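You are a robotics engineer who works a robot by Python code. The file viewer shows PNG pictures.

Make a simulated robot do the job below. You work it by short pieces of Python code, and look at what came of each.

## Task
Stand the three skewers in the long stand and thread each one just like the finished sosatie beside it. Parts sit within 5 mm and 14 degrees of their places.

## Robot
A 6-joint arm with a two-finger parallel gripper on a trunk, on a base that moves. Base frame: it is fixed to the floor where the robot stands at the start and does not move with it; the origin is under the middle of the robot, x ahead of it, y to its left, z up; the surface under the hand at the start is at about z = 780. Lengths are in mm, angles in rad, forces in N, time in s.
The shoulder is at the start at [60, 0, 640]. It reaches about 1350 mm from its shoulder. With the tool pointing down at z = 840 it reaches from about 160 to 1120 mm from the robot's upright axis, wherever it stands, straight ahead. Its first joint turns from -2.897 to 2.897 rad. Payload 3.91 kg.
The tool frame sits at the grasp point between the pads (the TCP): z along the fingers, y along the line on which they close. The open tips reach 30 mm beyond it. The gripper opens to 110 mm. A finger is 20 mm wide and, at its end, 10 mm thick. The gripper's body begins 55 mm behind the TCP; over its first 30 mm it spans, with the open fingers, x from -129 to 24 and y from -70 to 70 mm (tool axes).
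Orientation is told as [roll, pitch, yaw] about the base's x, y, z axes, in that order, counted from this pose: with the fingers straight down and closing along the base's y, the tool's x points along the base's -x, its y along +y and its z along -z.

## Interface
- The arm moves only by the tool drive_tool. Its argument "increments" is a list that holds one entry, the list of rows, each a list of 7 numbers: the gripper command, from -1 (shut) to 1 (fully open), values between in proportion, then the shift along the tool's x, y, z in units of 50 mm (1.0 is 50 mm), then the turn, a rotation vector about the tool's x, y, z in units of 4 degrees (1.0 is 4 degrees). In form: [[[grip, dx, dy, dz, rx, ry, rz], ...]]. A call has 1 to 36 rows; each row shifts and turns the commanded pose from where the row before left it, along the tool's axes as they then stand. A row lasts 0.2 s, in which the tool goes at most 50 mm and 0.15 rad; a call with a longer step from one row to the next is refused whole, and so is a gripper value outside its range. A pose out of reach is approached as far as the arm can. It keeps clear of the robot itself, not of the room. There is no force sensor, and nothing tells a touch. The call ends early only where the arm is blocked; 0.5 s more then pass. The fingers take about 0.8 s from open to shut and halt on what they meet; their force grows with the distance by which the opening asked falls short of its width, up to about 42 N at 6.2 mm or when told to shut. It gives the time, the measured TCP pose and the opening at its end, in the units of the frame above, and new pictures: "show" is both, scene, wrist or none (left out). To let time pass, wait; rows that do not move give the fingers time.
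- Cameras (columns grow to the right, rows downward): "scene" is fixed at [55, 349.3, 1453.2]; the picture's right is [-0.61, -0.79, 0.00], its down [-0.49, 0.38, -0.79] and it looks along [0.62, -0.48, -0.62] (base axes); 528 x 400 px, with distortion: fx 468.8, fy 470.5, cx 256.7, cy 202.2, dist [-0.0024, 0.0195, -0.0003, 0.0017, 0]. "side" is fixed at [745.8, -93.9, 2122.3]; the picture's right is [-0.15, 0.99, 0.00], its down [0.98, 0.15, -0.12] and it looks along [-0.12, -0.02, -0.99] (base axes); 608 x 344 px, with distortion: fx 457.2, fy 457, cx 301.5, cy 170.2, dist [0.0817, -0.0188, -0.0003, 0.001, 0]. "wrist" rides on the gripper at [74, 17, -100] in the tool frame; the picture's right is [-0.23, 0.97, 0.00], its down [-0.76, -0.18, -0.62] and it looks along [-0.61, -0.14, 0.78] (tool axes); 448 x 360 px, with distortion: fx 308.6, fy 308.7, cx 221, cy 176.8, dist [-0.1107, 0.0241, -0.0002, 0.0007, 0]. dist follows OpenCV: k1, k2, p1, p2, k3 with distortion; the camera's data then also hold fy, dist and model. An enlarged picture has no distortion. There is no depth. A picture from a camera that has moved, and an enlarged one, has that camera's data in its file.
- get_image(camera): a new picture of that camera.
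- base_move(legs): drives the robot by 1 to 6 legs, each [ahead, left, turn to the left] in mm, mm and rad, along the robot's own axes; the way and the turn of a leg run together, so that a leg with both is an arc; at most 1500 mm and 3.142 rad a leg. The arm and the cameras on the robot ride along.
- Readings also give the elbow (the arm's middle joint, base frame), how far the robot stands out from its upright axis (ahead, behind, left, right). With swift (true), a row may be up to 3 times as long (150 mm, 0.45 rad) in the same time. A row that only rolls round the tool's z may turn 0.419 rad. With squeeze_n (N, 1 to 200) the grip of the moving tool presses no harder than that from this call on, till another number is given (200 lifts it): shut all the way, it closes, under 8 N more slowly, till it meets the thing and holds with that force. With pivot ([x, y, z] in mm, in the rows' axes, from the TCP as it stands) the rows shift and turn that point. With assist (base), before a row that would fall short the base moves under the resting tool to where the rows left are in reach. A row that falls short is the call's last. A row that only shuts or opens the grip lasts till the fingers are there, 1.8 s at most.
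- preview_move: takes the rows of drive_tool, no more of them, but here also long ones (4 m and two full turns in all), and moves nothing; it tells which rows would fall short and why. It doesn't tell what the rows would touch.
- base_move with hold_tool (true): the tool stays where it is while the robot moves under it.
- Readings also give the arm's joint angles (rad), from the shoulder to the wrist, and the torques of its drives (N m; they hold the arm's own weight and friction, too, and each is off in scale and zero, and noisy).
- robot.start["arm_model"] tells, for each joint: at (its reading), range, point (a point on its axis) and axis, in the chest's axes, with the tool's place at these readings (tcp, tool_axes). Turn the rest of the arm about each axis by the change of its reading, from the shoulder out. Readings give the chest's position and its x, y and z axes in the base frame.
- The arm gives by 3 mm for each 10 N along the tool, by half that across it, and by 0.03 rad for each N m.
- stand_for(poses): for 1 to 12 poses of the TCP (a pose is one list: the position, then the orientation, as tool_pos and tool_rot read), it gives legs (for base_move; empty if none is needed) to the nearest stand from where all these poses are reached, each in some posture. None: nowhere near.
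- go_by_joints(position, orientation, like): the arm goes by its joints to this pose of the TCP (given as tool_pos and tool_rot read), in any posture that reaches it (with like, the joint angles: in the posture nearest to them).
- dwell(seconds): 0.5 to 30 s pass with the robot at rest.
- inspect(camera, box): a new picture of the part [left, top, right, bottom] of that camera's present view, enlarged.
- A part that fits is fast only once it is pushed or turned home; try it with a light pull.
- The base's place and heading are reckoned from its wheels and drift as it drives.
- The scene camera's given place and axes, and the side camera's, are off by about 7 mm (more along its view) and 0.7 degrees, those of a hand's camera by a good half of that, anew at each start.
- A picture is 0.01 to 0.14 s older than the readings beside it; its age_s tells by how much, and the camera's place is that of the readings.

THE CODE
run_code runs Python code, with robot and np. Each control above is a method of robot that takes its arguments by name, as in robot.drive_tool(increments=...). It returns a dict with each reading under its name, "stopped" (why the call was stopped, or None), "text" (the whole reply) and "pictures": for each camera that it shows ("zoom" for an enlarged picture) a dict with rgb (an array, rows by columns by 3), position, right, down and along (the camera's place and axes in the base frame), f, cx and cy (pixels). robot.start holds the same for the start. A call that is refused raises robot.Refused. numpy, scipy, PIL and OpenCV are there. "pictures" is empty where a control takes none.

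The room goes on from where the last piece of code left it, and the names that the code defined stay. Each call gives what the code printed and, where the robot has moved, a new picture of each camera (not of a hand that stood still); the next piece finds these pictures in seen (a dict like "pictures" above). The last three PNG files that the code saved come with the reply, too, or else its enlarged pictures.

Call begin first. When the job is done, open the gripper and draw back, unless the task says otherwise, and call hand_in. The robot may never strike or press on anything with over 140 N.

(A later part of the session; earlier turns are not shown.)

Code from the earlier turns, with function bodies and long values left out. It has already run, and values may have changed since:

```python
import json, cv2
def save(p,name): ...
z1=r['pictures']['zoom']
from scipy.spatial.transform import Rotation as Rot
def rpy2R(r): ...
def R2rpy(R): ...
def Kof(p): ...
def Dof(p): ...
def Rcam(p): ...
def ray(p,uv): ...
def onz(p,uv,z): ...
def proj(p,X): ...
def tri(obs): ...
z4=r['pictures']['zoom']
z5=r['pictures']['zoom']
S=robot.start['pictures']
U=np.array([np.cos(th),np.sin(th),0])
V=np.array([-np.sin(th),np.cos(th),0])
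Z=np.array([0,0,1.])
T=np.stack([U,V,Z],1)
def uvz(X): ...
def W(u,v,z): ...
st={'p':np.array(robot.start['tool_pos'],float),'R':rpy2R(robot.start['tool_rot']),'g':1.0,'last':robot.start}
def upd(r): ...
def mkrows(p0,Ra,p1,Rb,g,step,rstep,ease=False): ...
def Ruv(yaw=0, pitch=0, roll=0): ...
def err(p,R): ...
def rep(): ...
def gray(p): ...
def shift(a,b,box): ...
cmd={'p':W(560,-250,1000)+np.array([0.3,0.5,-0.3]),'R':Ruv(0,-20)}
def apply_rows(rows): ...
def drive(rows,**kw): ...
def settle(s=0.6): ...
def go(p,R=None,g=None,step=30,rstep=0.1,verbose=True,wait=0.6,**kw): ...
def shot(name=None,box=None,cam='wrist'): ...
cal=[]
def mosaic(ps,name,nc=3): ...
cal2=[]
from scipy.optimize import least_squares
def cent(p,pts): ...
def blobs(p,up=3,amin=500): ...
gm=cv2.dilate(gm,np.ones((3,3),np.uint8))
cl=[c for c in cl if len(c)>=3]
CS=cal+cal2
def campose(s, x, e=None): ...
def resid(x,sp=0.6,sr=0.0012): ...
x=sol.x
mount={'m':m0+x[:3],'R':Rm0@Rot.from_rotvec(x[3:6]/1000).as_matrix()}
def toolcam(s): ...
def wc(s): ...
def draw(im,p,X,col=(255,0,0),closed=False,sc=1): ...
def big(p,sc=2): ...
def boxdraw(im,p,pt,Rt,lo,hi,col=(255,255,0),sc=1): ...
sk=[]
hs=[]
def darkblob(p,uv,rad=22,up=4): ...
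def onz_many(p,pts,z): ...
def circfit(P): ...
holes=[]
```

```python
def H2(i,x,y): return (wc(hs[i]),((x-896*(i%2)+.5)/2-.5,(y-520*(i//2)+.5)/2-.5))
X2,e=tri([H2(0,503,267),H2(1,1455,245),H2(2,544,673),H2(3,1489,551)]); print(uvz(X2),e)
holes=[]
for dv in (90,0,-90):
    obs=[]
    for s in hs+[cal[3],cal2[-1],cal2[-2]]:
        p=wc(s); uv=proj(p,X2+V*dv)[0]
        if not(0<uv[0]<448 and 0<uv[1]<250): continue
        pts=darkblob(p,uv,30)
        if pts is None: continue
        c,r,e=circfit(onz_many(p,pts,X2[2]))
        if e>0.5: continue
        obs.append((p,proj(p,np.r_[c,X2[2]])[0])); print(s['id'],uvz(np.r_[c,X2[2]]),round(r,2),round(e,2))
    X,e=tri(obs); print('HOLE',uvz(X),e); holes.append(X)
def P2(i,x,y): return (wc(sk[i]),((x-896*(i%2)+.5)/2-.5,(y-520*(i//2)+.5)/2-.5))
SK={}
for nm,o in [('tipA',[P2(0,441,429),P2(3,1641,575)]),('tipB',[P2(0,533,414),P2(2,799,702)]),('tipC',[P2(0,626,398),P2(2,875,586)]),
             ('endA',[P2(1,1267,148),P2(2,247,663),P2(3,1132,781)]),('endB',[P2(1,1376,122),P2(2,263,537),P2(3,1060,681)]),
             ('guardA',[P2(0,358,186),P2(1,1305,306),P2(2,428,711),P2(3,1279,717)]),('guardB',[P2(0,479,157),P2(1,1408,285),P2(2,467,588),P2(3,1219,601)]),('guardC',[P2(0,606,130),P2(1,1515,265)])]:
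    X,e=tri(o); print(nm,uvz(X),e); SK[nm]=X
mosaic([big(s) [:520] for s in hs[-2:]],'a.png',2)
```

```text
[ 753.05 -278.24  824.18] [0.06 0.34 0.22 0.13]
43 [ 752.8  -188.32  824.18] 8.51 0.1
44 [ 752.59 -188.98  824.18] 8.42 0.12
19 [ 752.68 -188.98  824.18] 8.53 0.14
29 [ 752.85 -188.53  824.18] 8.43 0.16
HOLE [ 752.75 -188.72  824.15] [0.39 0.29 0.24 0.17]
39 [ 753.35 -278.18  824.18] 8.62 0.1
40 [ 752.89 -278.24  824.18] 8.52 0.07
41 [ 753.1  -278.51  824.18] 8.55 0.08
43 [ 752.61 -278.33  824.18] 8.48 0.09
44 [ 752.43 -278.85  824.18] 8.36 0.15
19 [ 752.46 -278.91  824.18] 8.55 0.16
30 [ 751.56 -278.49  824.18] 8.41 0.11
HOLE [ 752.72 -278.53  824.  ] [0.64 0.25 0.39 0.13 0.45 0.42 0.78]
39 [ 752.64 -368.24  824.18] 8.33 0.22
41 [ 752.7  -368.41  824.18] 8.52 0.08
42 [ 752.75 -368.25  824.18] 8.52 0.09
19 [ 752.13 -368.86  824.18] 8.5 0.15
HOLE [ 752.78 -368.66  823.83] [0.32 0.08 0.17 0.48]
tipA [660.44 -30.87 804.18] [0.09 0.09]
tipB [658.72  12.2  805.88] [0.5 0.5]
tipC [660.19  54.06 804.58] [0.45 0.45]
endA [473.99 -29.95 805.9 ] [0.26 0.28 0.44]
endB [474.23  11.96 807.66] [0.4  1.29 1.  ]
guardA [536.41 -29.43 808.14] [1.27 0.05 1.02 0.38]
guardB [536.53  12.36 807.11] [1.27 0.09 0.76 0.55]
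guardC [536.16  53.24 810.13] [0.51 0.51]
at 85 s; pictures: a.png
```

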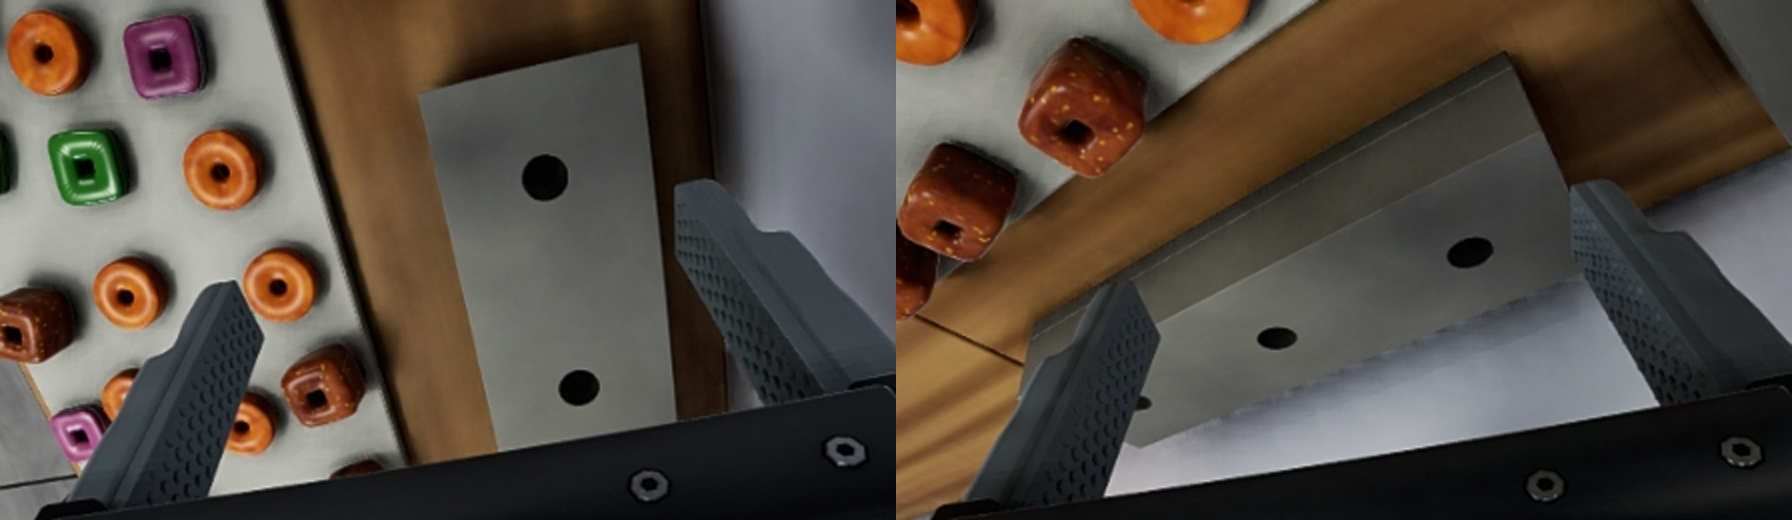

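```python
go(W(600,-260,980),Ruv(-20,0)); go(W(560,-520,1000),Ruv(-60,0))
sc=[shot(box=b,cam='scene') for b in ([150,150,270,240],[105,265,245,370],[185,175,340,310])]
sd=[shot(box=b,cam='side') for b in ([240,210,350,272],[340,130,425,205],[240,138,380,220])]
mosaic(sc,'a.png',3); mosaic(sd,'b.png',3)
print([s['rgb'].shape for s in sc+sd],[s['position'] for s in sc+sd],[s['along'] for s in sc])
```

```text
t 87.7 cmd [ 600. -260.  980.] err [ 0.49  1.04 -0.9 ] [ 0.09 -0.09 -0.25] gap 110.0
t 90.6 cmd [ 560. -520. 1000.] err [-0.31 -1.39 -1.7 ] [ 0.11 -0.07  0.28] gap 110.0
[(399, 528, 3), (399, 528, 3), (399, 528, 3), (346, 608, 3), (346, 608, 3), (346, 608, 3)] [array([  55. ,  349.3, 1453.2]), array([  55. ,  349.3, 1453.2]), array([  55. ,  349.3, 1453.2]), array([ 745.8,  -93.9, 2122.3]), array([ 745.8,  -93.9, 2122.3]), array([ 745.8,  -93.9, 2122.3])] [array([ 0.62, -0.48, -0.62]), array([ 0.62, -0.48, -0.62]), array([ 0.62, -0.48, -0.62])]
at 91 s; pictures: scene, wrist, side, a.png, b.png
```

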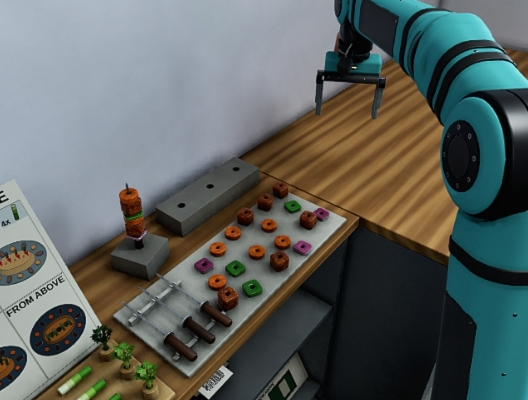

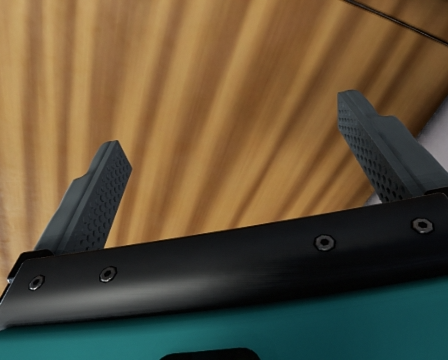

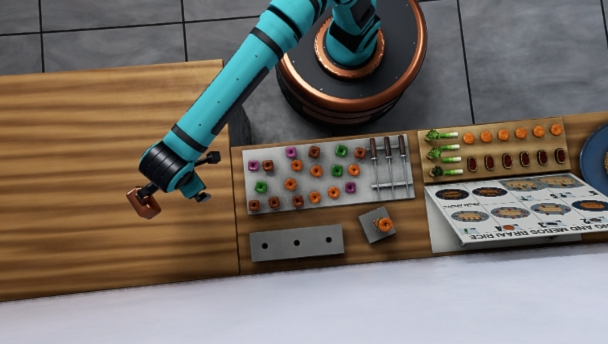

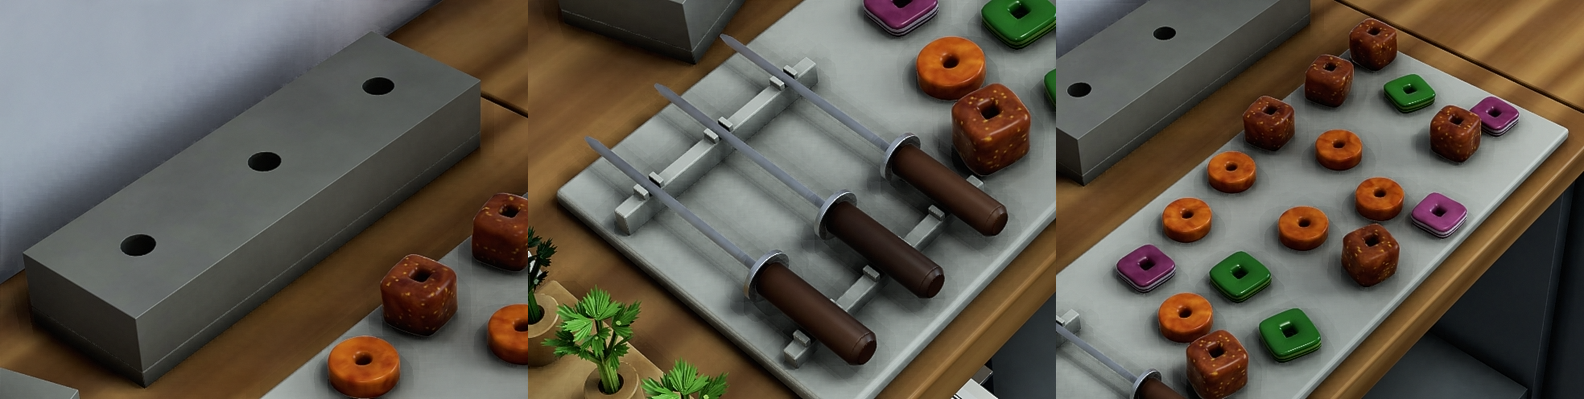

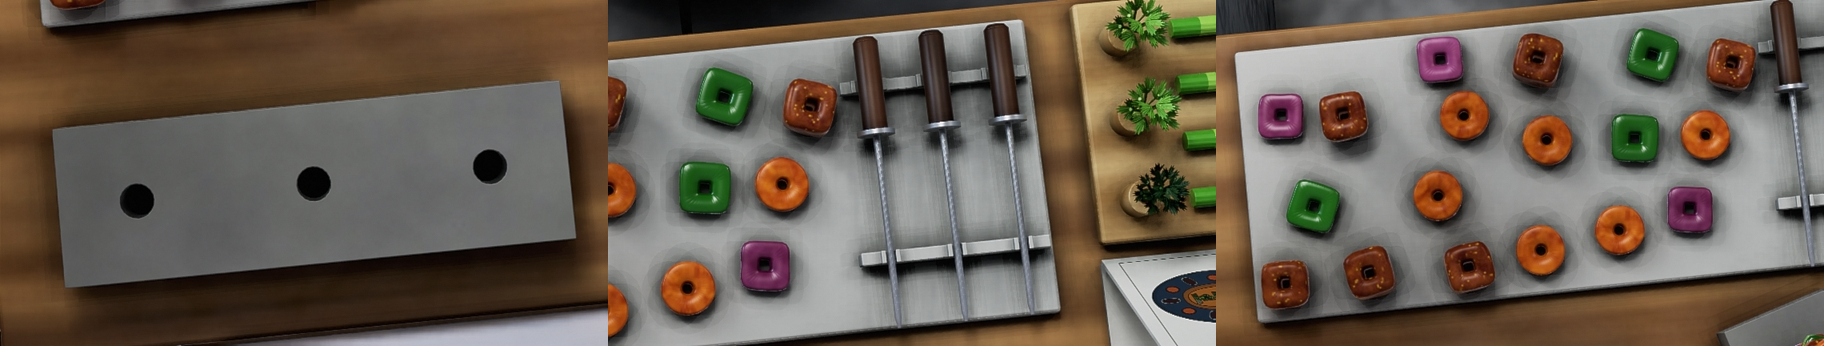

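```python
PB=x[6+6*len(CS):].reshape(-1,3)
apr=[X for c,X in zip(cl,PB) if c[0][1]=='A' and X[2]<800]
def holepx(p,uv,rad=30):
    g=cv2.cvtColor(p['rgb'],cv2.COLOR_RGB2GRAY).astype(np.float32); up=4
    G=cv2.resize(g,None,fx=up,fy=up,interpolation=cv2.INTER_CUBIC)
    cx,cy=int((uv[0]+.5)*up),int((uv[1]+.5)*up); r=rad*up; x0,y0=max(cx-r,0),max(cy-r,0); P=G[y0:cy+r,x0:cx+r]
    m=(P<(np.percentile(P,3)+np.median(P))/2+4).astype(np.uint8)
    cs,_=cv2.findContours(m,cv2.RETR_EXTERNAL,cv2.CHAIN_APPROX_NONE)
    c=max(cs,key=cv2.contourArea); e=cv2.fitEllipse(c)
    return (np.array(e[0])+[x0,y0]+.5)/up-.5
fix={}
def fixcam(p,name=None,prm=None):
    name=name or p['cam']; prm=fix[name] if prm is None else prm
    q=dict(p); q['position']=S[name]['position']+prm[:3]; R=Rot.from_rotvec(prm[3:]/1000).as_matrix()@Rcam(S[name]); q['right'],q['down'],q['along']=R.T; return q
obsF={'scene':[(sc[0],holepx(sc[0],uv),X,0.3) for uv,X in zip([(138,245),(264,161),(378,86)],holes)]+[(sc[1],uv,SK[k],0.8) for uv,k in [((721-528,35),'tipA'),((655-528,85),'tipB'),((586-528,138),'tipC')]],
      'side':[(sd[0],holepx(sd[0],uv),X,0.3) for uv,X in zip([(490,166),(314,183),(137,201)],holes)]+[(sd[1],uv,SK[k],0.8) for uv,k in [((899-608,327),'tipA'),((966-608,320),'tipB'),((1032-608,313),'tipC')]]}
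for nm,p in (('scene',sc[2]),('side',sd[2])):
    for k,uv,pts,A in blobs(p):
        if k!='A': continue
        X=onz(p,uv,796); j=np.argmin([np.linalg.norm(X-a) for a in apr])
        if np.linalg.norm(X-apr[j])<25: obsF[nm].append((p,uv,apr[j],0.4))
for nm in obsF:
    def f(prm): return np.r_[prm[:3]/8,prm[3:]/12,np.concatenate([(proj(fixcam(p,nm,prm),X)[0]-uv)*np.linalg.norm(X-p['position'])/p['f']/sg for p,uv,X,sg in obsF[nm]])]
    so=least_squares(f,np.zeros(6)); fix[nm]=so.x; print(nm,so.x,so.fun[6:])
a=dict(S['scene']);b=dict(seen['scene']); print('scene shift',shift(a,b,(100,200,330,380)))
# all pieces from the top view
p=fixcam(sd[2]); ps=fixcam(sc[2])
pcs=[('O',(1281,115),(1496,112)),('M',(1343,115),(1457,116)),('G',(1313,206),(1409,87)),('M',(1285,285),(1375,30)),('M',(1369,274),(1330,65)),('M',(1469,267),(1269,109)),
('O',(1440,59),(1438,211)),('A',(1464,115),(1379,193)),('A',(1438,196),(1339,145)),('A',(1547,139),(1303,222)),('A',(1541,250),(1231,167)),('A',(1619,230),(1186,215)),
('M',(1539,58),(1371,240)),('G',(1654,54),(1290,330)),('G',(1635,138),(1240,271)),('A',(1705,134),(1184,313)),('O',(1690,208),(1146,263)),('M',(1732,63),(1217,350))]
PC=[]
for k,a,b in pcs:
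    X,e=tri([(p,(a[0]-1216,a[1])),(ps,(b[0]-1056,b[1]))]); PC.append([k,X]); print(len(PC)-1,k,uvz(X),e)
```

```text
scene [-10.1   -0.3    0.67  -1.35  -2.78   6.98] [ 0.89  0.14 -0.12 -0.01 -0.77 -0.53 -0.2  -0.44  0.13 -0.3  -1.18 -0.34  0.14 -0.05  0.5   0.6   0.24  0.66 -0.2  -0.11]
side [-0.11  4.19  0.92  5.89 -0.6  -4.27] [-0.09 -1.53  0.21 -0.12 -0.38  1.67 -0.88  1.91  0.31 -0.3   0.46  1.93 -0.13 -1.54 -0.22 -1.14  0.67  0.05 -0.08  0.23  0.2   0.56]
scene shift [0.03 0.01]
0 O [ 517.92 -383.56  798.77] [1.03 1.03]
1 M [ 524.98 -339.76  819.45] [1.05 1.05]
2 G [ 583.91 -366.57  800.36] [0.15 0.15]
3 M [ 635.64 -389.92  816.8 ] [1.64 1.64]
4 M [ 634.45 -332.35  817.47] [1.02 1.02]
5 M [ 636.83 -264.32  816.86] [0.57 0.57]
6 O [ 490.6  -269.62  798.42] [0.01 0.01]
7 A [ 531.49 -257.    800.53] [0.13 0.13]
8 A [ 585.18 -280.68  799.36] [0.6 0.6]
9 A [ 554.   -201.51  800.95] [0.03 0.03]
10 A [ 629.54 -213.76  799.91] [0.3 0.3]
11 A [ 621.46 -158.62  799.07] [0.11 0.11]
12 M [ 499.12 -202.41  817.15] [0.68 0.68]
13 G [ 501.44 -121.83  799.72] [0.86 0.86]
14 G [ 558.76 -141.18  799.32] [0.56 0.56]
15 A [561.53 -92.02 799.55] [0.39 0.39]
16 O [ 611.12 -108.48  799.31] [0.13 0.13]
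17 M [515.68 -70.99 816.53] [0.66 0.66]
at 91 s; pictures: none, as the robot has not moved
```

```python
P=W(560,-330,1020); o=fixcam(sc[0])['position']; d=(P+np.array([0,0,70])-o); d/=np.linalg.norm(d)
ty=-d; tz=-Z-(-Z@ty)*ty; tz/=np.linalg.norm(tz); tx=np.cross(ty,tz); Rp=np.stack([tx,ty,tz],1); print(uvz(tx),uvz(ty),uvz(tz))
go(P,Rp)
pp=fixcam(shot(cam='scene')); uv=proj(pp,[st['p']+st['R']@np.array(q) for q in [(-150,0,40),(130,0,40),(-150,0,-220),(130,0,-220)]]); print(uv)
b=[int(uv[:,0].min()),max(0,int(uv[:,1].min())),int(uv[:,0].max()),int(uv[:,1].max())]
s=fixcam(shot(box=b,cam='scene')); im=big(s)
for xx in range(-140,121,20): draw(im,s,[cmd['p']+cmd['R']@np.array([xx,0,zz]) for zz in (40,-220)],(255,255,0) if xx%100 else (255,0,0),sc=2)
for zz in range(-220,41,20): draw(im,s,[cmd['p']+cmd['R']@np.array([xx,0,zz]) for xx in (-140,120)],(255,255,0) if zz%100 else (255,0,0),sc=2)
save(im,'a.png'); save(big(s),'b.png')
```

```text
[-0.84 -0.55  0.  ] [-0.5   0.76  0.42] [-0.23  0.35 -0.91]
t 95.1 cmd [ 560. -330. 1020.] err [ 0.59 -2.19 -0.8 ] [-0.16  0.03  0.15] gap 110.0
[[218.39 144.57]
 [365.11 151.39]
 [221.05  -0.08]
 [378.71   3.32]]
at 95 s; pictures: scene, wrist, side, a.png, b.png
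```

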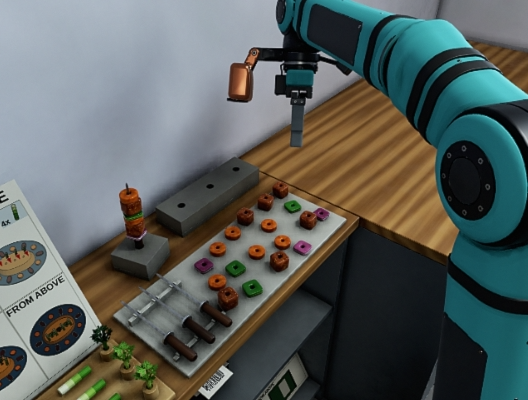

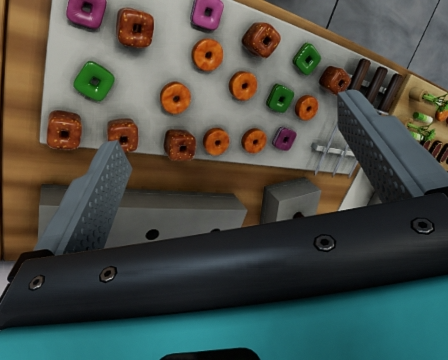

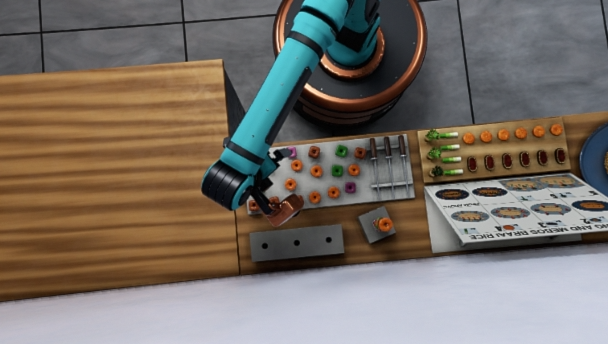

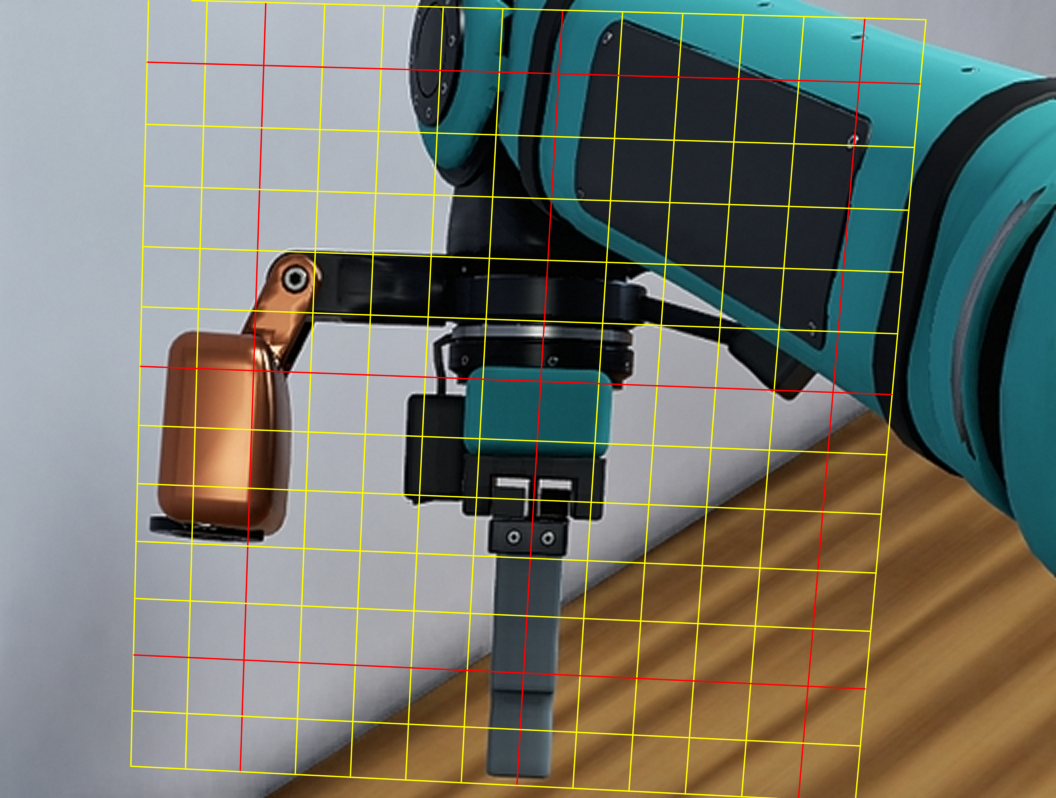

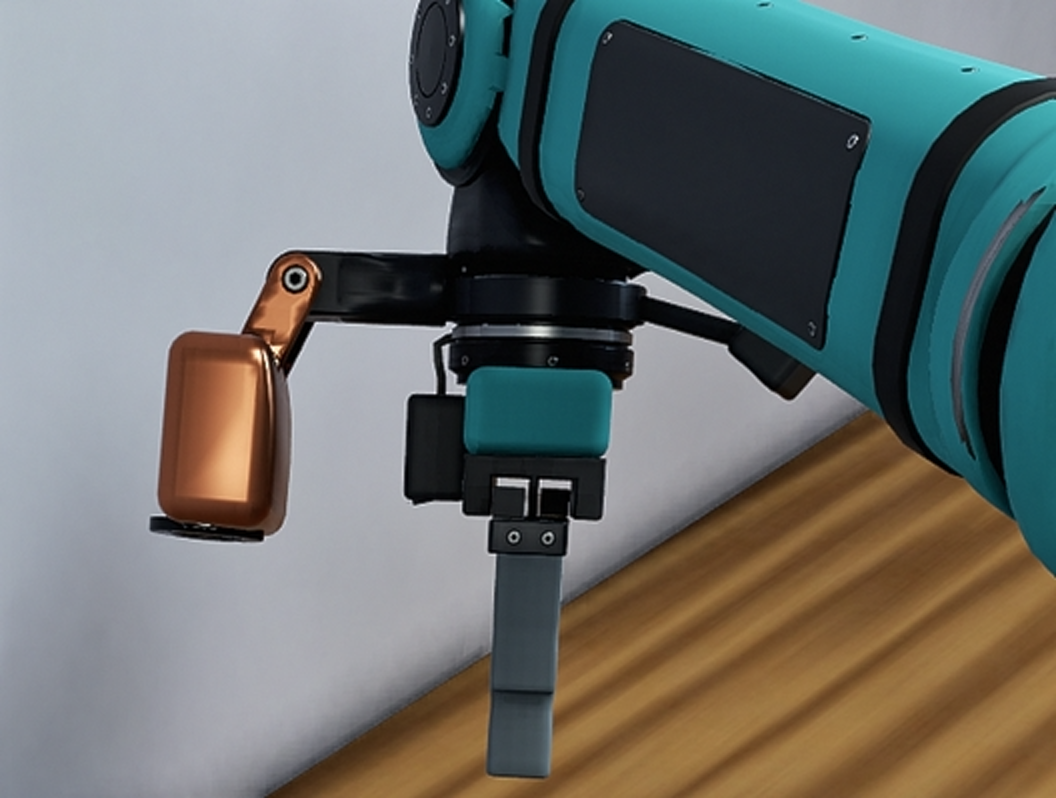

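```python
F=lambda p,n: fixcam(p,n)
print('model stand',[uvz(onz(F(z5,'side'),uv,824)) for uv in [(347,70),(418,236),(257,304),(178,140)]])
print('model stand s',[uvz(onz(F(z1,'scene'),uv,824)) for uv in [(165,279),(283,317),(358,228)]], 'bottom',uvz(onz(F(z1,'scene'),(294,369),782)))
X,e=tri([(F(z4,'scene'),(210,24)),(F(z5,'side'),(367,187))]); print('model tip',uvz(X),e); mtip=X
print('model hole',uvz(onz(F(z4,'scene'),(273,331),824)))
# heights along model axis
p=F(z4,'scene'); im=big(p)
mh=onz(p,(273,331),824)
for z in range(820,981,10):
    C=mh+(mtip-mh)*(z-824)/(mtip[2]-824); an=np.linspace(0,2*np.pi,60)
    dcam=p['position']-C; a0=np.arctan2(dcam[1],dcam[0]); an=a0+np.linspace(-0.6,0.6,10)
    draw(im,p,C+16*np.c_[np.cos(an),np.sin(an),0*an],(0,255,255) if z%50 else (255,255,255),sc=2)
save(im,'a.png')
p=F(sd[1],'side')
print('rack1',[uvz(onz(p,(a-608,b),798)) for a,b in [(841,83),(842,94),(1026,65),(1027,77)]])
print('rack2',[uvz(onz(p,(a-608,b),803)) for a,b in [(862,254),(863,266),(1048,235),(1049,247)]])
print('tray',[uvz(onz(p,(a-608,b),790)) for a,b in [(1022,20),(1060,311)]],[uvz(onz(F(sd[2],'side'),(a-1216,b),790)) for a,b in [(1236,53),(1258,321)]])
print('wall',[uvz(onz(F(sd[0],'side'),uv,782)) for uv in [(300,337),(600,308)]], uvz(onz(wc(hs[4]),(356,60),782)),uvz(onz(wc(hs[2]),(360,80),782)))
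print('table z', tri([(F(sc[0],'scene'),(145,386)),(wc(hs[5]),((1507-896)/2,52/2))])[0]@T)
print('tray z', tri([(F(sc[2],'scene'),(1568-1056,129)),(wc(cal[0]),(41,63))])[0]@T,tri([(wc(cal[5]),(169,219)),(wc(cal[0]),(41,63)),(wc(cal2[0]),(299,189))]))
for a,b in [((15,180),(462,243)),((100,322),(424,187))]:
    X,e=tri([(F(S['scene'],'scene'),a),(F(S['side'],'side'),b)]); print('poster',uvz(X),e)
s=shot('b.png',[245,10,420,140],'scene')
```

```text
model stand [array([675.22, -22.02, 824.  ]), array([752.03,   0.65, 824.  ]), array([774.67, -74.67, 824.  ]), array([ 698.77, -101.45,  824.  ])]
model stand s [array([750.89,   0.75, 824.  ]), array([674.8 , -21.64, 824.  ]), array([696.65, -98.19, 824.  ])] bottom [674.38 -21.48 782.  ]
model tip [724.74 -48.58 974.51] [0.52 0.52]
model hole [724.58 -48.2  824.  ]
rack1 [array([500.99, -47.03, 798.  ]), array([508.09, -47.22, 798.  ]), array([501.16,  71.84, 798.  ]), array([508.92,  71.49, 798.  ])]
rack2 [array([611.15, -47.44, 803.  ]), array([618.72, -47.7 , 803.  ]), array([610.93,  70.57, 803.  ]), array([618.51,  70.22, 803.  ])]
tray [array([470.57,  75.06, 790.  ]), array([658.71,  75.27, 790.  ])] [array([ 470.87, -411.17,  790.  ]), array([ 658.35, -412.02,  790.  ])]
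wall [array([ 832.32, -293.64,  782.  ]), array([ 833.31, -136.74,  782.  ])] [ 830.53 -185.5   782.  ] [ 828.91 -301.19  782.  ]
table z [ 713.34 -148.93  781.48]
tray z [ 469.86 -409.91  790.4 ] (array([ 555.5 , -289.43,  784.25]), array([0.62, 1.2 , 0.91]))
poster [ 781.54  104.49 1040.32] [0.09 0.09]
poster [635.67 103.65 816.35] [6.41 6.41]
at 95 s; pictures: a.png, b.png
```

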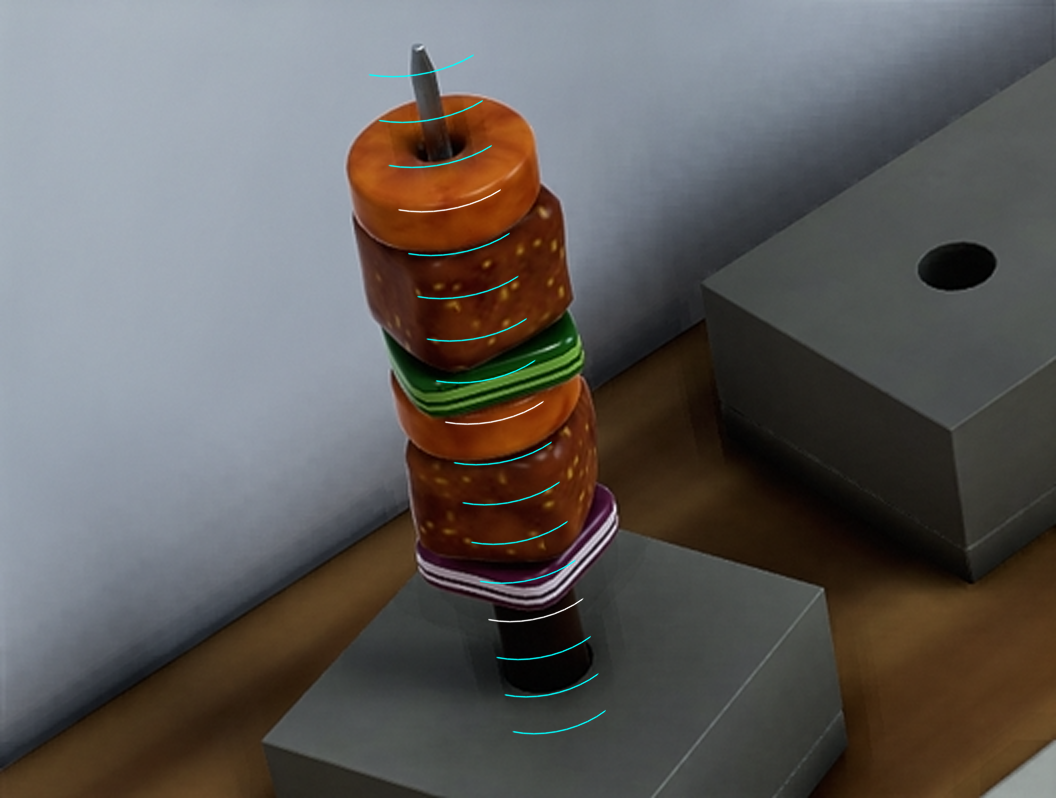

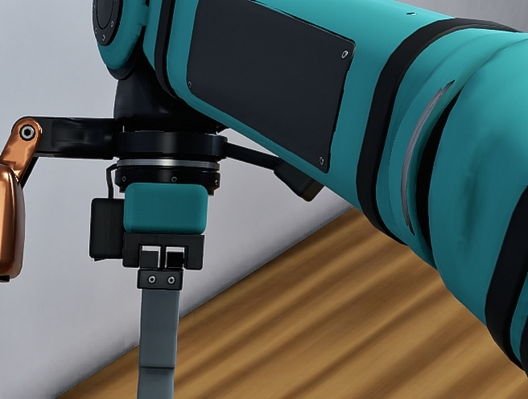

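```python
def boxpts(lo,hi,d=4):
    ax=[np.linspace(l,h,max(2,int(np.ceil(abs(h-l)/d))+1)) for l,h in zip(lo,hi)]
    G=np.stack(np.meshgrid(*ax,indexing='ij'),-1); m=np.ones(G.shape[:3],bool); m[1:-1,1:-1,1:-1]=False
    return G[m]
def cylpts(r,z0,z1,d=6):
    an=np.linspace(0,2*np.pi,int(2*np.pi*r/d)+1); return np.array([(r*np.cos(a),r*np.sin(a),z) for a in an for z in np.arange(z0,z1+.1,d)])
camb=mount['m']+boxpts((-14,-13,-27),(14,13,2),3)@mount['R'].T
an=np.linspace(0,2*np.pi,40)
BODY={'box':np.r_[boxpts((-132,-35,-113),(-88,35,-45)),boxpts((-105,-12,-142),(-30,12,-113),6)],
 'lens':np.array([(-115+r*np.cos(a),r*np.sin(a),z) for a in an for r in (7,14,20.5) for z in (-47,-40)]),
 'body':np.r_[boxpts((-24,-60,-104),(24,60,-55)),boxpts((-44,-22,-95),(-24,22,-58))],
 'cam':camb,'wrist':np.r_[cylpts(35,-160,-104),np.array([58*np.array([np.cos(a)*np.cos(b),np.sin(a)*np.cos(b),np.sin(b)])+[0,0,-205] for a in an[::2] for b in np.linspace(-1.5,1.5,11)])]}
def fingers(gap):
    h=gap/2; f=np.r_[boxpts((-10,h,6),(10,h+10,30),2),boxpts((-11,h,-42),(11,h+15,6),3),boxpts((-13,h,-62),(13,h+15,-42),4)]
    return np.r_[f,f*[1,-1,1]]
def sdbox(Q,c,h,ang=0):
    q=Q-np.array(c,float); ca,sa=np.cos(ang),np.sin(ang); q=np.c_[q[:,0]*ca+q[:,1]*sa,-q[:,0]*sa+q[:,1]*ca,q[:,2]]
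    d=np.abs(q)-np.array(h); return np.linalg.norm(np.maximum(d,0),axis=1)+np.minimum(d.max(1),0)
def sdcyl(Q,c,r,z0,z1):
    d=np.c_[np.hypot(Q[:,0]-c[0],Q[:,1]-c[1])-r,np.abs(Q[:,2]-(z0+z1)/2)-(z1-z0)/2]; return np.linalg.norm(np.maximum(d,0),axis=1)+np.minimum(d.max(1),0)
def sdcylu(Q,v,z,r,u0,u1): return sdcyl(Q[:,[1,2,0]],(v,z),r,u0,u1)
OB={'table':lambda Q:sdbox(Q,(640,0,400),(192,3000,381.5)),'wall':lambda Q:830-Q[:,0],'tray':lambda Q:sdbox(Q,(564.5,-168,785),(95,244,4.7)),
 'stand':lambda Q:sdbox(Q,(752.7,-278.5,803),(40,130,21)),'mstand':lambda Q:sdbox(Q,(724.6,-48.6,803),(40,40,21),np.radians(16.4)),
 'model':lambda Q:np.minimum(sdcyl(Q,(724.6,-48.4),20,824,951),sdcyl(Q,(724.6,-48.4),3,824,975)),
 'poster':lambda Q:sdbox(Q,(730,400,910),(105,302,135)),'herbs':lambda Q:sdbox(Q,(545,330,820),(85,232,45)),
 'rack':lambda Q:np.minimum(sdbox(Q,(504.7,12,793),(4,60,4.7)),sdbox(Q,(615,12,797),(4,60,9))),
 'robot':lambda Q:sdcyl(Q,(0,0),305,0,700)}
SKV={'A':-30.,'B':12.,'C':54.}
for k,v in SKV.items(): OB['sk'+k]=(lambda v:lambda Q:np.minimum.reduce([sdcylu(Q,v,805.5,8,474,534),sdcylu(Q,v,805.5,13,534,537.5),sdcylu(Q,v,805.5,2.5,537,660)]))(v)
HT={'O':8.,'M':28.,'A':12.,'G':9.}; TRAY=789.6
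PANG={}
def mkpiece(i):
    k,X=PC[i]; c=uvz(X)
    if k=='A': return lambda Q:sdcyl(Q,c,16,TRAY,TRAY+12)
    if i in PANG: return lambda Q:sdbox(Q,(c[0],c[1],TRAY+HT[k]/2),(10.5,10.5,HT[k]/2-1),np.radians(PANG[i]))-np.where(Q[:,2]>TRAY+HT[k],1,5)
    return lambda Q:sdcyl(Q,c,19,TRAY,TRAY+HT[k])
for i in range(18): OB['p%d'%i]=mkpiece(i)
def clear(p,R,gap=110,skip=(),extra=None,n=4):
    parts=dict(BODY); parts['fing']=fingers(gap)
    if extra is not None: parts['held']=extra
    out=[]
    names=list(parts); Q=np.concatenate([parts[k] for k in names]); idx=np.concatenate([[j]*len(parts[k]) for j,k in enumerate(names)])
    Q=(p+Q@R.T)@T
    for o,f in OB.items():
        if o in skip: continue
        d=f(Q)
        for j in np.unique(idx[d<max(d.min()+1e-6,12)]): out.append((round(float(d[idx==j].min()),1),names[j],o))
    return sorted(out)[:n]
def pathclear(p0,Ra,p1,Rb,gap=110,skip=(),extra=None):
    rv=Rot.from_matrix(Ra.T@Rb).as_rotvec(); n=int(max(2,np.linalg.norm(p1-p0)/12,np.linalg.norm(rv)/0.08))
    return min(clear(p0+(p1-p0)*t,Ra@Rot.from_rotvec(rv*t).as_matrix(),gap,skip,extra,1)[0]+(round(t,2),) for t in np.linspace(0,1,n+1))
def sgo(p,R=None,margin=8,skip=(),extra=None,gap=None,**kw):
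    R=cmd['R'] if R is None else R
    gap=st['last']['finger_gap'] if gap is None else gap
    c=pathclear(cmd['p'],cmd['R'],np.array(p,float),R,gap,skip,extra)
    if c[0]<margin: raise RuntimeError('too close %s'%(c,))
    if kw.get('verbose',True): print('clear',c,end=' ')
    return go(p,R,**kw)
for k,v in SKV.items():
    for a in (18,20,22): print(k,a,clear(W(523,v,828),Ruv(0,-a),22,n=6))
for h in holes:
    for yw in (0,10,20,30):
        R=Ruv(yw,70); d=np.array([np.cos(np.radians(yw)),np.sin(np.radians(yw))]); hu=uvz(h)
        print(hu,yw,clear(W(hu[0]-22.5*d[0],hu[1]-22.5*d[1],798+49),R,30,n=4))
```

```text
A 18 [(1.0, 'fing', 'p17'), (3.0, 'fing', 'skA'), (3.2, 'fing', 'rack'), (6.7, 'fing', 'tray'), (8.2, 'fing', 'skB'), (11.8, 'lens', 'mstand')]
A 20 [(1.0, 'fing', 'p17'), (3.0, 'fing', 'skA'), (3.5, 'fing', 'rack'), (6.7, 'fing', 'tray'), (8.1, 'fing', 'skB'), (9.9, 'lens', 'mstand')]
A 22 [(1.0, 'fing', 'p17'), (3.0, 'fing', 'skA'), (3.5, 'fing', 'rack'), (6.7, 'fing', 'tray'), (7.4, 'lens', 'skA'), (8.1, 'fing', 'skB')]
B 18 [(3.0, 'fing', 'skB'), (3.2, 'fing', 'rack'), (6.7, 'fing', 'tray'), (8.2, 'fing', 'skA'), (8.2, 'fing', 'skC'), (13.9, 'box', 'mstand')]
B 20 [(3.0, 'fing', 'skB'), (3.5, 'fing', 'rack'), (6.7, 'fing', 'tray'), (8.1, 'fing', 'skA'), (8.1, 'fing', 'skC'), (12.3, 'box', 'mstand')]
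B 22 [(3.0, 'fing', 'skB'), (3.5, 'fing', 'rack'), (6.7, 'fing', 'tray'), (7.4, 'lens', 'skB'), (8.1, 'fing', 'skA'), (8.1, 'fing', 'skC')]
C 18 [(1.1, 'wrist', 'poster'), (3.0, 'fing', 'skC'), (3.2, 'fing', 'rack'), (6.7, 'fing', 'tray'), (7.9, 'body', 'herbs'), (8.2, 'fing', 'skB')]
C 20 [(-0.9, 'wrist', 'poster'), (3.0, 'fing', 'skC'), (3.5, 'fing', 'rack'), (6.5, 'body', 'herbs'), (6.7, 'fing', 'tray'), (8.1, 'fing', 'skB')]
C 22 [(-0.9, 'wrist', 'poster'), (3.0, 'fing', 'skC'), (3.5, 'fing', 'rack'), (5.0, 'body', 'herbs'), (6.7, 'fing', 'tray'), (7.4, 'lens', 'skC')]
[ 752.75 -188.72  824.15] 0 [(-3.2, 'cam', 'tray'), (-2.3, 'cam', 'p11'), (3.3, 'fing', 'stand'), (5.0, 'cam', 'table')]
[ 752.75 -188.72  824.15] 10 [(-3.2, 'cam', 'tray'), (3.2, 'cam', 'p10'), (3.3, 'fing', 'stand'), (5.0, 'cam', 'table')]
[ 752.75 -188.72  824.15] 20 [(-3.2, 'cam', 'tray'), (1.8, 'cam', 'p10'), (3.3, 'fing', 'stand'), (5.0, 'cam', 'table')]
[ 752.75 -188.72  824.15] 30 [(-6.3, 'cam', 'p5'), (-3.2, 'cam', 'tray'), (-0.2, 'cam', 'p8'), (3.3, 'fing', 'stand')]
[ 752.72 -278.53  824.  ] 0 [(-5.9, 'cam', 'p8'), (-3.2, 'cam', 'tray'), (3.3, 'fing', 'stand'), (5.0, 'cam', 'table')]
[ 752.72 -278.53  824.  ] 10 [(-6.0, 'cam', 'p8'), (-3.2, 'cam', 'tray'), (3.3, 'fing', 'stand'), (5.0, 'cam', 'table')]
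[ 752.72 -278.53  824.  ] 20 [(-3.2, 'cam', 'tray'), (0.9, 'cam', 'p4'), (3.3, 'fing', 'stand'), (5.0, 'cam', 'table')]
[ 752.72 -278.53  824.  ] 30 [(-5.6, 'cam', 'p4'), (-3.2, 'cam', 'tray'), (-2.2, 'cam', 'p2'), (3.3, 'fing', 'stand')]
[ 752.78 -368.66  823.83] 0 [(-4.1, 'cam', 'p2'), (-3.2, 'cam', 'tray'), (3.3, 'fing', 'stand'), (4.4, 'cam', 'p4')]
[ 752.78 -368.66  823.83] 10 [(-4.5, 'cam', 'p2'), (-3.2, 'cam', 'tray'), (3.3, 'fing', 'stand'), (5.0, 'cam', 'table')]
[ 752.78 -368.66  823.83] 20 [(-0.7, 'cam', 'tray'), (3.3, 'fing', 'stand'), (5.0, 'cam', 'table'), (5.7, 'cam', 'p3')]
[ 752.78 -368.66  823.83] 30 [(3.3, 'fing', 'stand'), (5.0, 'cam', 'table'), (8.9, 'cam', 'tray'), (11.4, 'cam', 'p3')]
at 95 s; pictures: none, as the robot has not moved
```

```python
def zoomat(X,half,name=None,cam='wrist',asp=None):
    if cam=='wrist':
        p=dict(S['wrist']); p['position']=cmd['p']+cmd['R']@mount['m']; p['right'],p['down'],p['along']=(cmd['R']@mount['R']).T
    else: p=fixcam(S[cam],cam)
    h,w=p['rgb'].shape[:2]; uv=proj(p,X)[0]; hh=half*h/w
    cx=np.clip(uv[0],half,w-half); cy=np.clip(uv[1],hh,h-hh)
    s=shot(box=[int(round(cx-half)),int(round(cy-hh)),int(round(cx+half)),int(round(cy+hh))],cam=cam)
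    s=wc(s) if cam=='wrist' else fixcam(s)
    if name: save(big(s),name)
    return s
sgo(W(540,-200,950),Ruv(0,0))
hz=[]
sgo(W(520,-10,860),Ruv(-70,0)); hz.append(zoomat(W(505,-10,805),130))
sgo(W(500,12,870),Ruv(0,0)); hz.append(zoomat(W(505,12,805),130))
sgo(W(470,12,850),Ruv(0,25)); hz.append(zoomat(W(505,12,805),130))
sgo(W(490,0,860),Ruv(40,10)); hz.append(zoomat(W(505,12,805),130))
mosaic([big(s) for s in hz],'a.png',2)
```

```text
clear (110.7, 'fing', 'p12', np.float64(1.0)) t 97.9 cmd [ 540. -200.  950.] err [ 2.53 -0.4  -1.4 ] [ 0.11  0.17 -0.25] gap 110.0
clear (17.2, 'fing', 'skA', np.float64(1.0)) t 102.2 cmd [520. -10. 860.] err [ 0.63 -0.46  1.4 ] [0.22 0.39 0.19] gap 110.0
clear (16.0, 'fing', 'herbs', np.float64(1.0)) t 106.0 cmd [500.  12. 870.] err [ 0.08 -0.33  0.1 ] [ 0.11 -0.23 -0.19] gap 110.0
clear (10.5, 'fing', 'skA', np.float64(1.0)) t 108.0 cmd [470.  12. 850.] err [-0.94 -1.15  1.  ] [ 0.21 -0.04 -0.15] gap 110.0
Traceback (most recent call last):
  File "code22", line 17, in <module>
    sgo(W(490,0,860),Ruv(40,10)); hz.append(zoomat(W(505,12,805),130))
    ~~~^^^^^^^^^^^^^^^^^^^^^^^^^
  File "code21", line 57, in sgo
    if c[0]<margin: raise RuntimeError('too close %s'%(c,))
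                    ^^^^^^^^^^^^^^^^^^^^^^^^^^^^^^^^^^^^^^^
RuntimeError: too close (7.6, 'fing', 'p17', np.float64(0.44))
at 108 s; pictures: scene, wrist, side, 157_zoom.png, 160_zoom.png, 163_zoom.png
```

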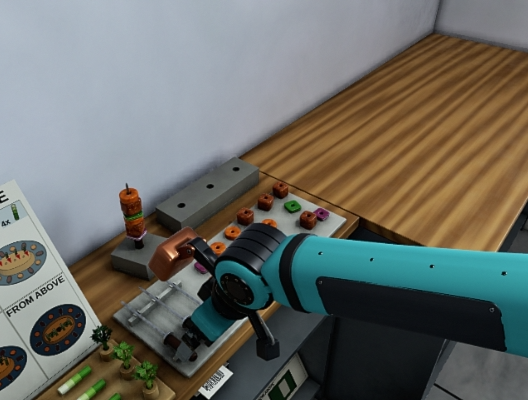

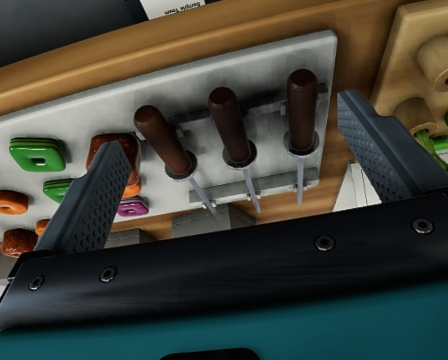

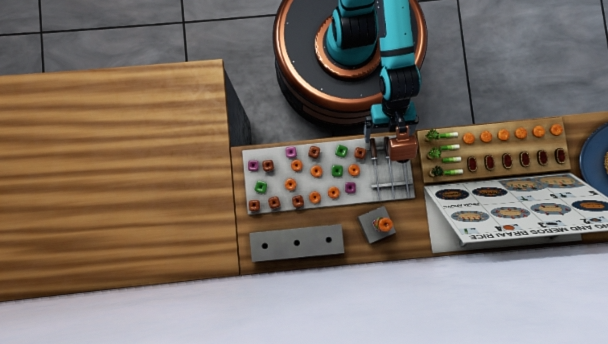

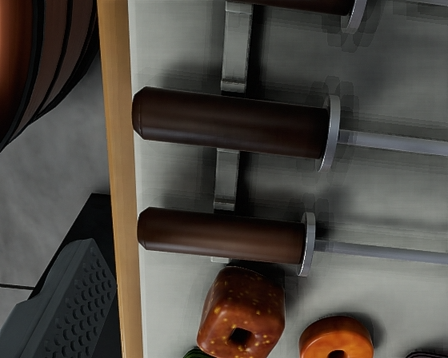

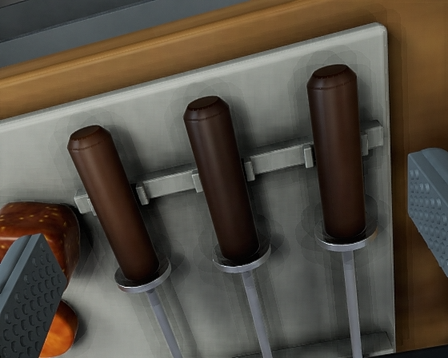

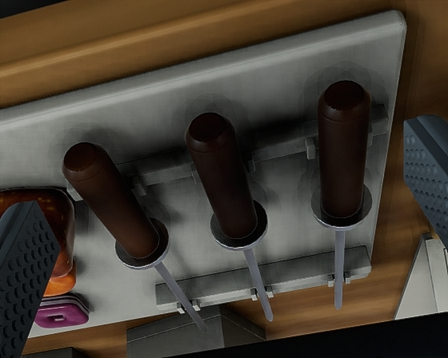

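```python
def perp(a):
    a=a/np.linalg.norm(a); e1=np.cross(a,[0.3,0.2,1]) if abs(a[2])<0.8 else np.cross(a,[1,0,0]); e1/=np.linalg.norm(e1); return e1,np.cross(a,e1)
def circ(C,a,r,n=48):
    e1,e2=perp(a); an=np.linspace(0,2*np.pi,n+1); return C+r*(np.outer(np.cos(an),e1)+np.outer(np.sin(an),e2))
def sil(p,E,a,r,s0,s1,n=2):
    w=p['position']-E; w=w-(w@a)*a; D=np.linalg.norm(w); w/=D; t=np.cross(a,w); c=r/D
    return [np.array([E+a*s+r*(c*w+sg*np.sqrt(1-c*c)*t) for s in np.linspace(s0,s1,n)]) for sg in (-1,1)]
SD=dict(rh=8.,rg=12.5,rb=2.5,Lh=60.,tg=3.,L=186.,re=5.5,ch=3.)
def drawsk(im,p,E,a,sc=2,col=(0,255,255)):
    for l in sil(p,E,a,SD['rh'],SD['ch'],SD['Lh'])+sil(p,E,a,SD['rb'],SD['Lh']+3,SD['L']-8): draw(im,p,l,col,sc=sc)
    for s,r in [(0,SD['re']),(SD['ch'],SD['rh']),(SD['Lh'],SD['rg']),(SD['Lh']+SD['tg'],SD['rg']),(SD['L'],1)]: draw(im,p,circ(E+a*s,a,r),col,sc=sc)
def gam(im,g=0.6): return (255*(im/255.)**g).astype(np.uint8)
ims=[]
for p in hz:
    im=gam(big(p))
    for k,v in SKV.items(): drawsk(im,p,W(474,v,805.5),U)
    ims.append(im)
mosaic(ims,'a.png',2); mosaic([gam(big(p)) for p in hz],'b.png',2)
```

```text
at 108 s; pictures: a.png, b.png
```

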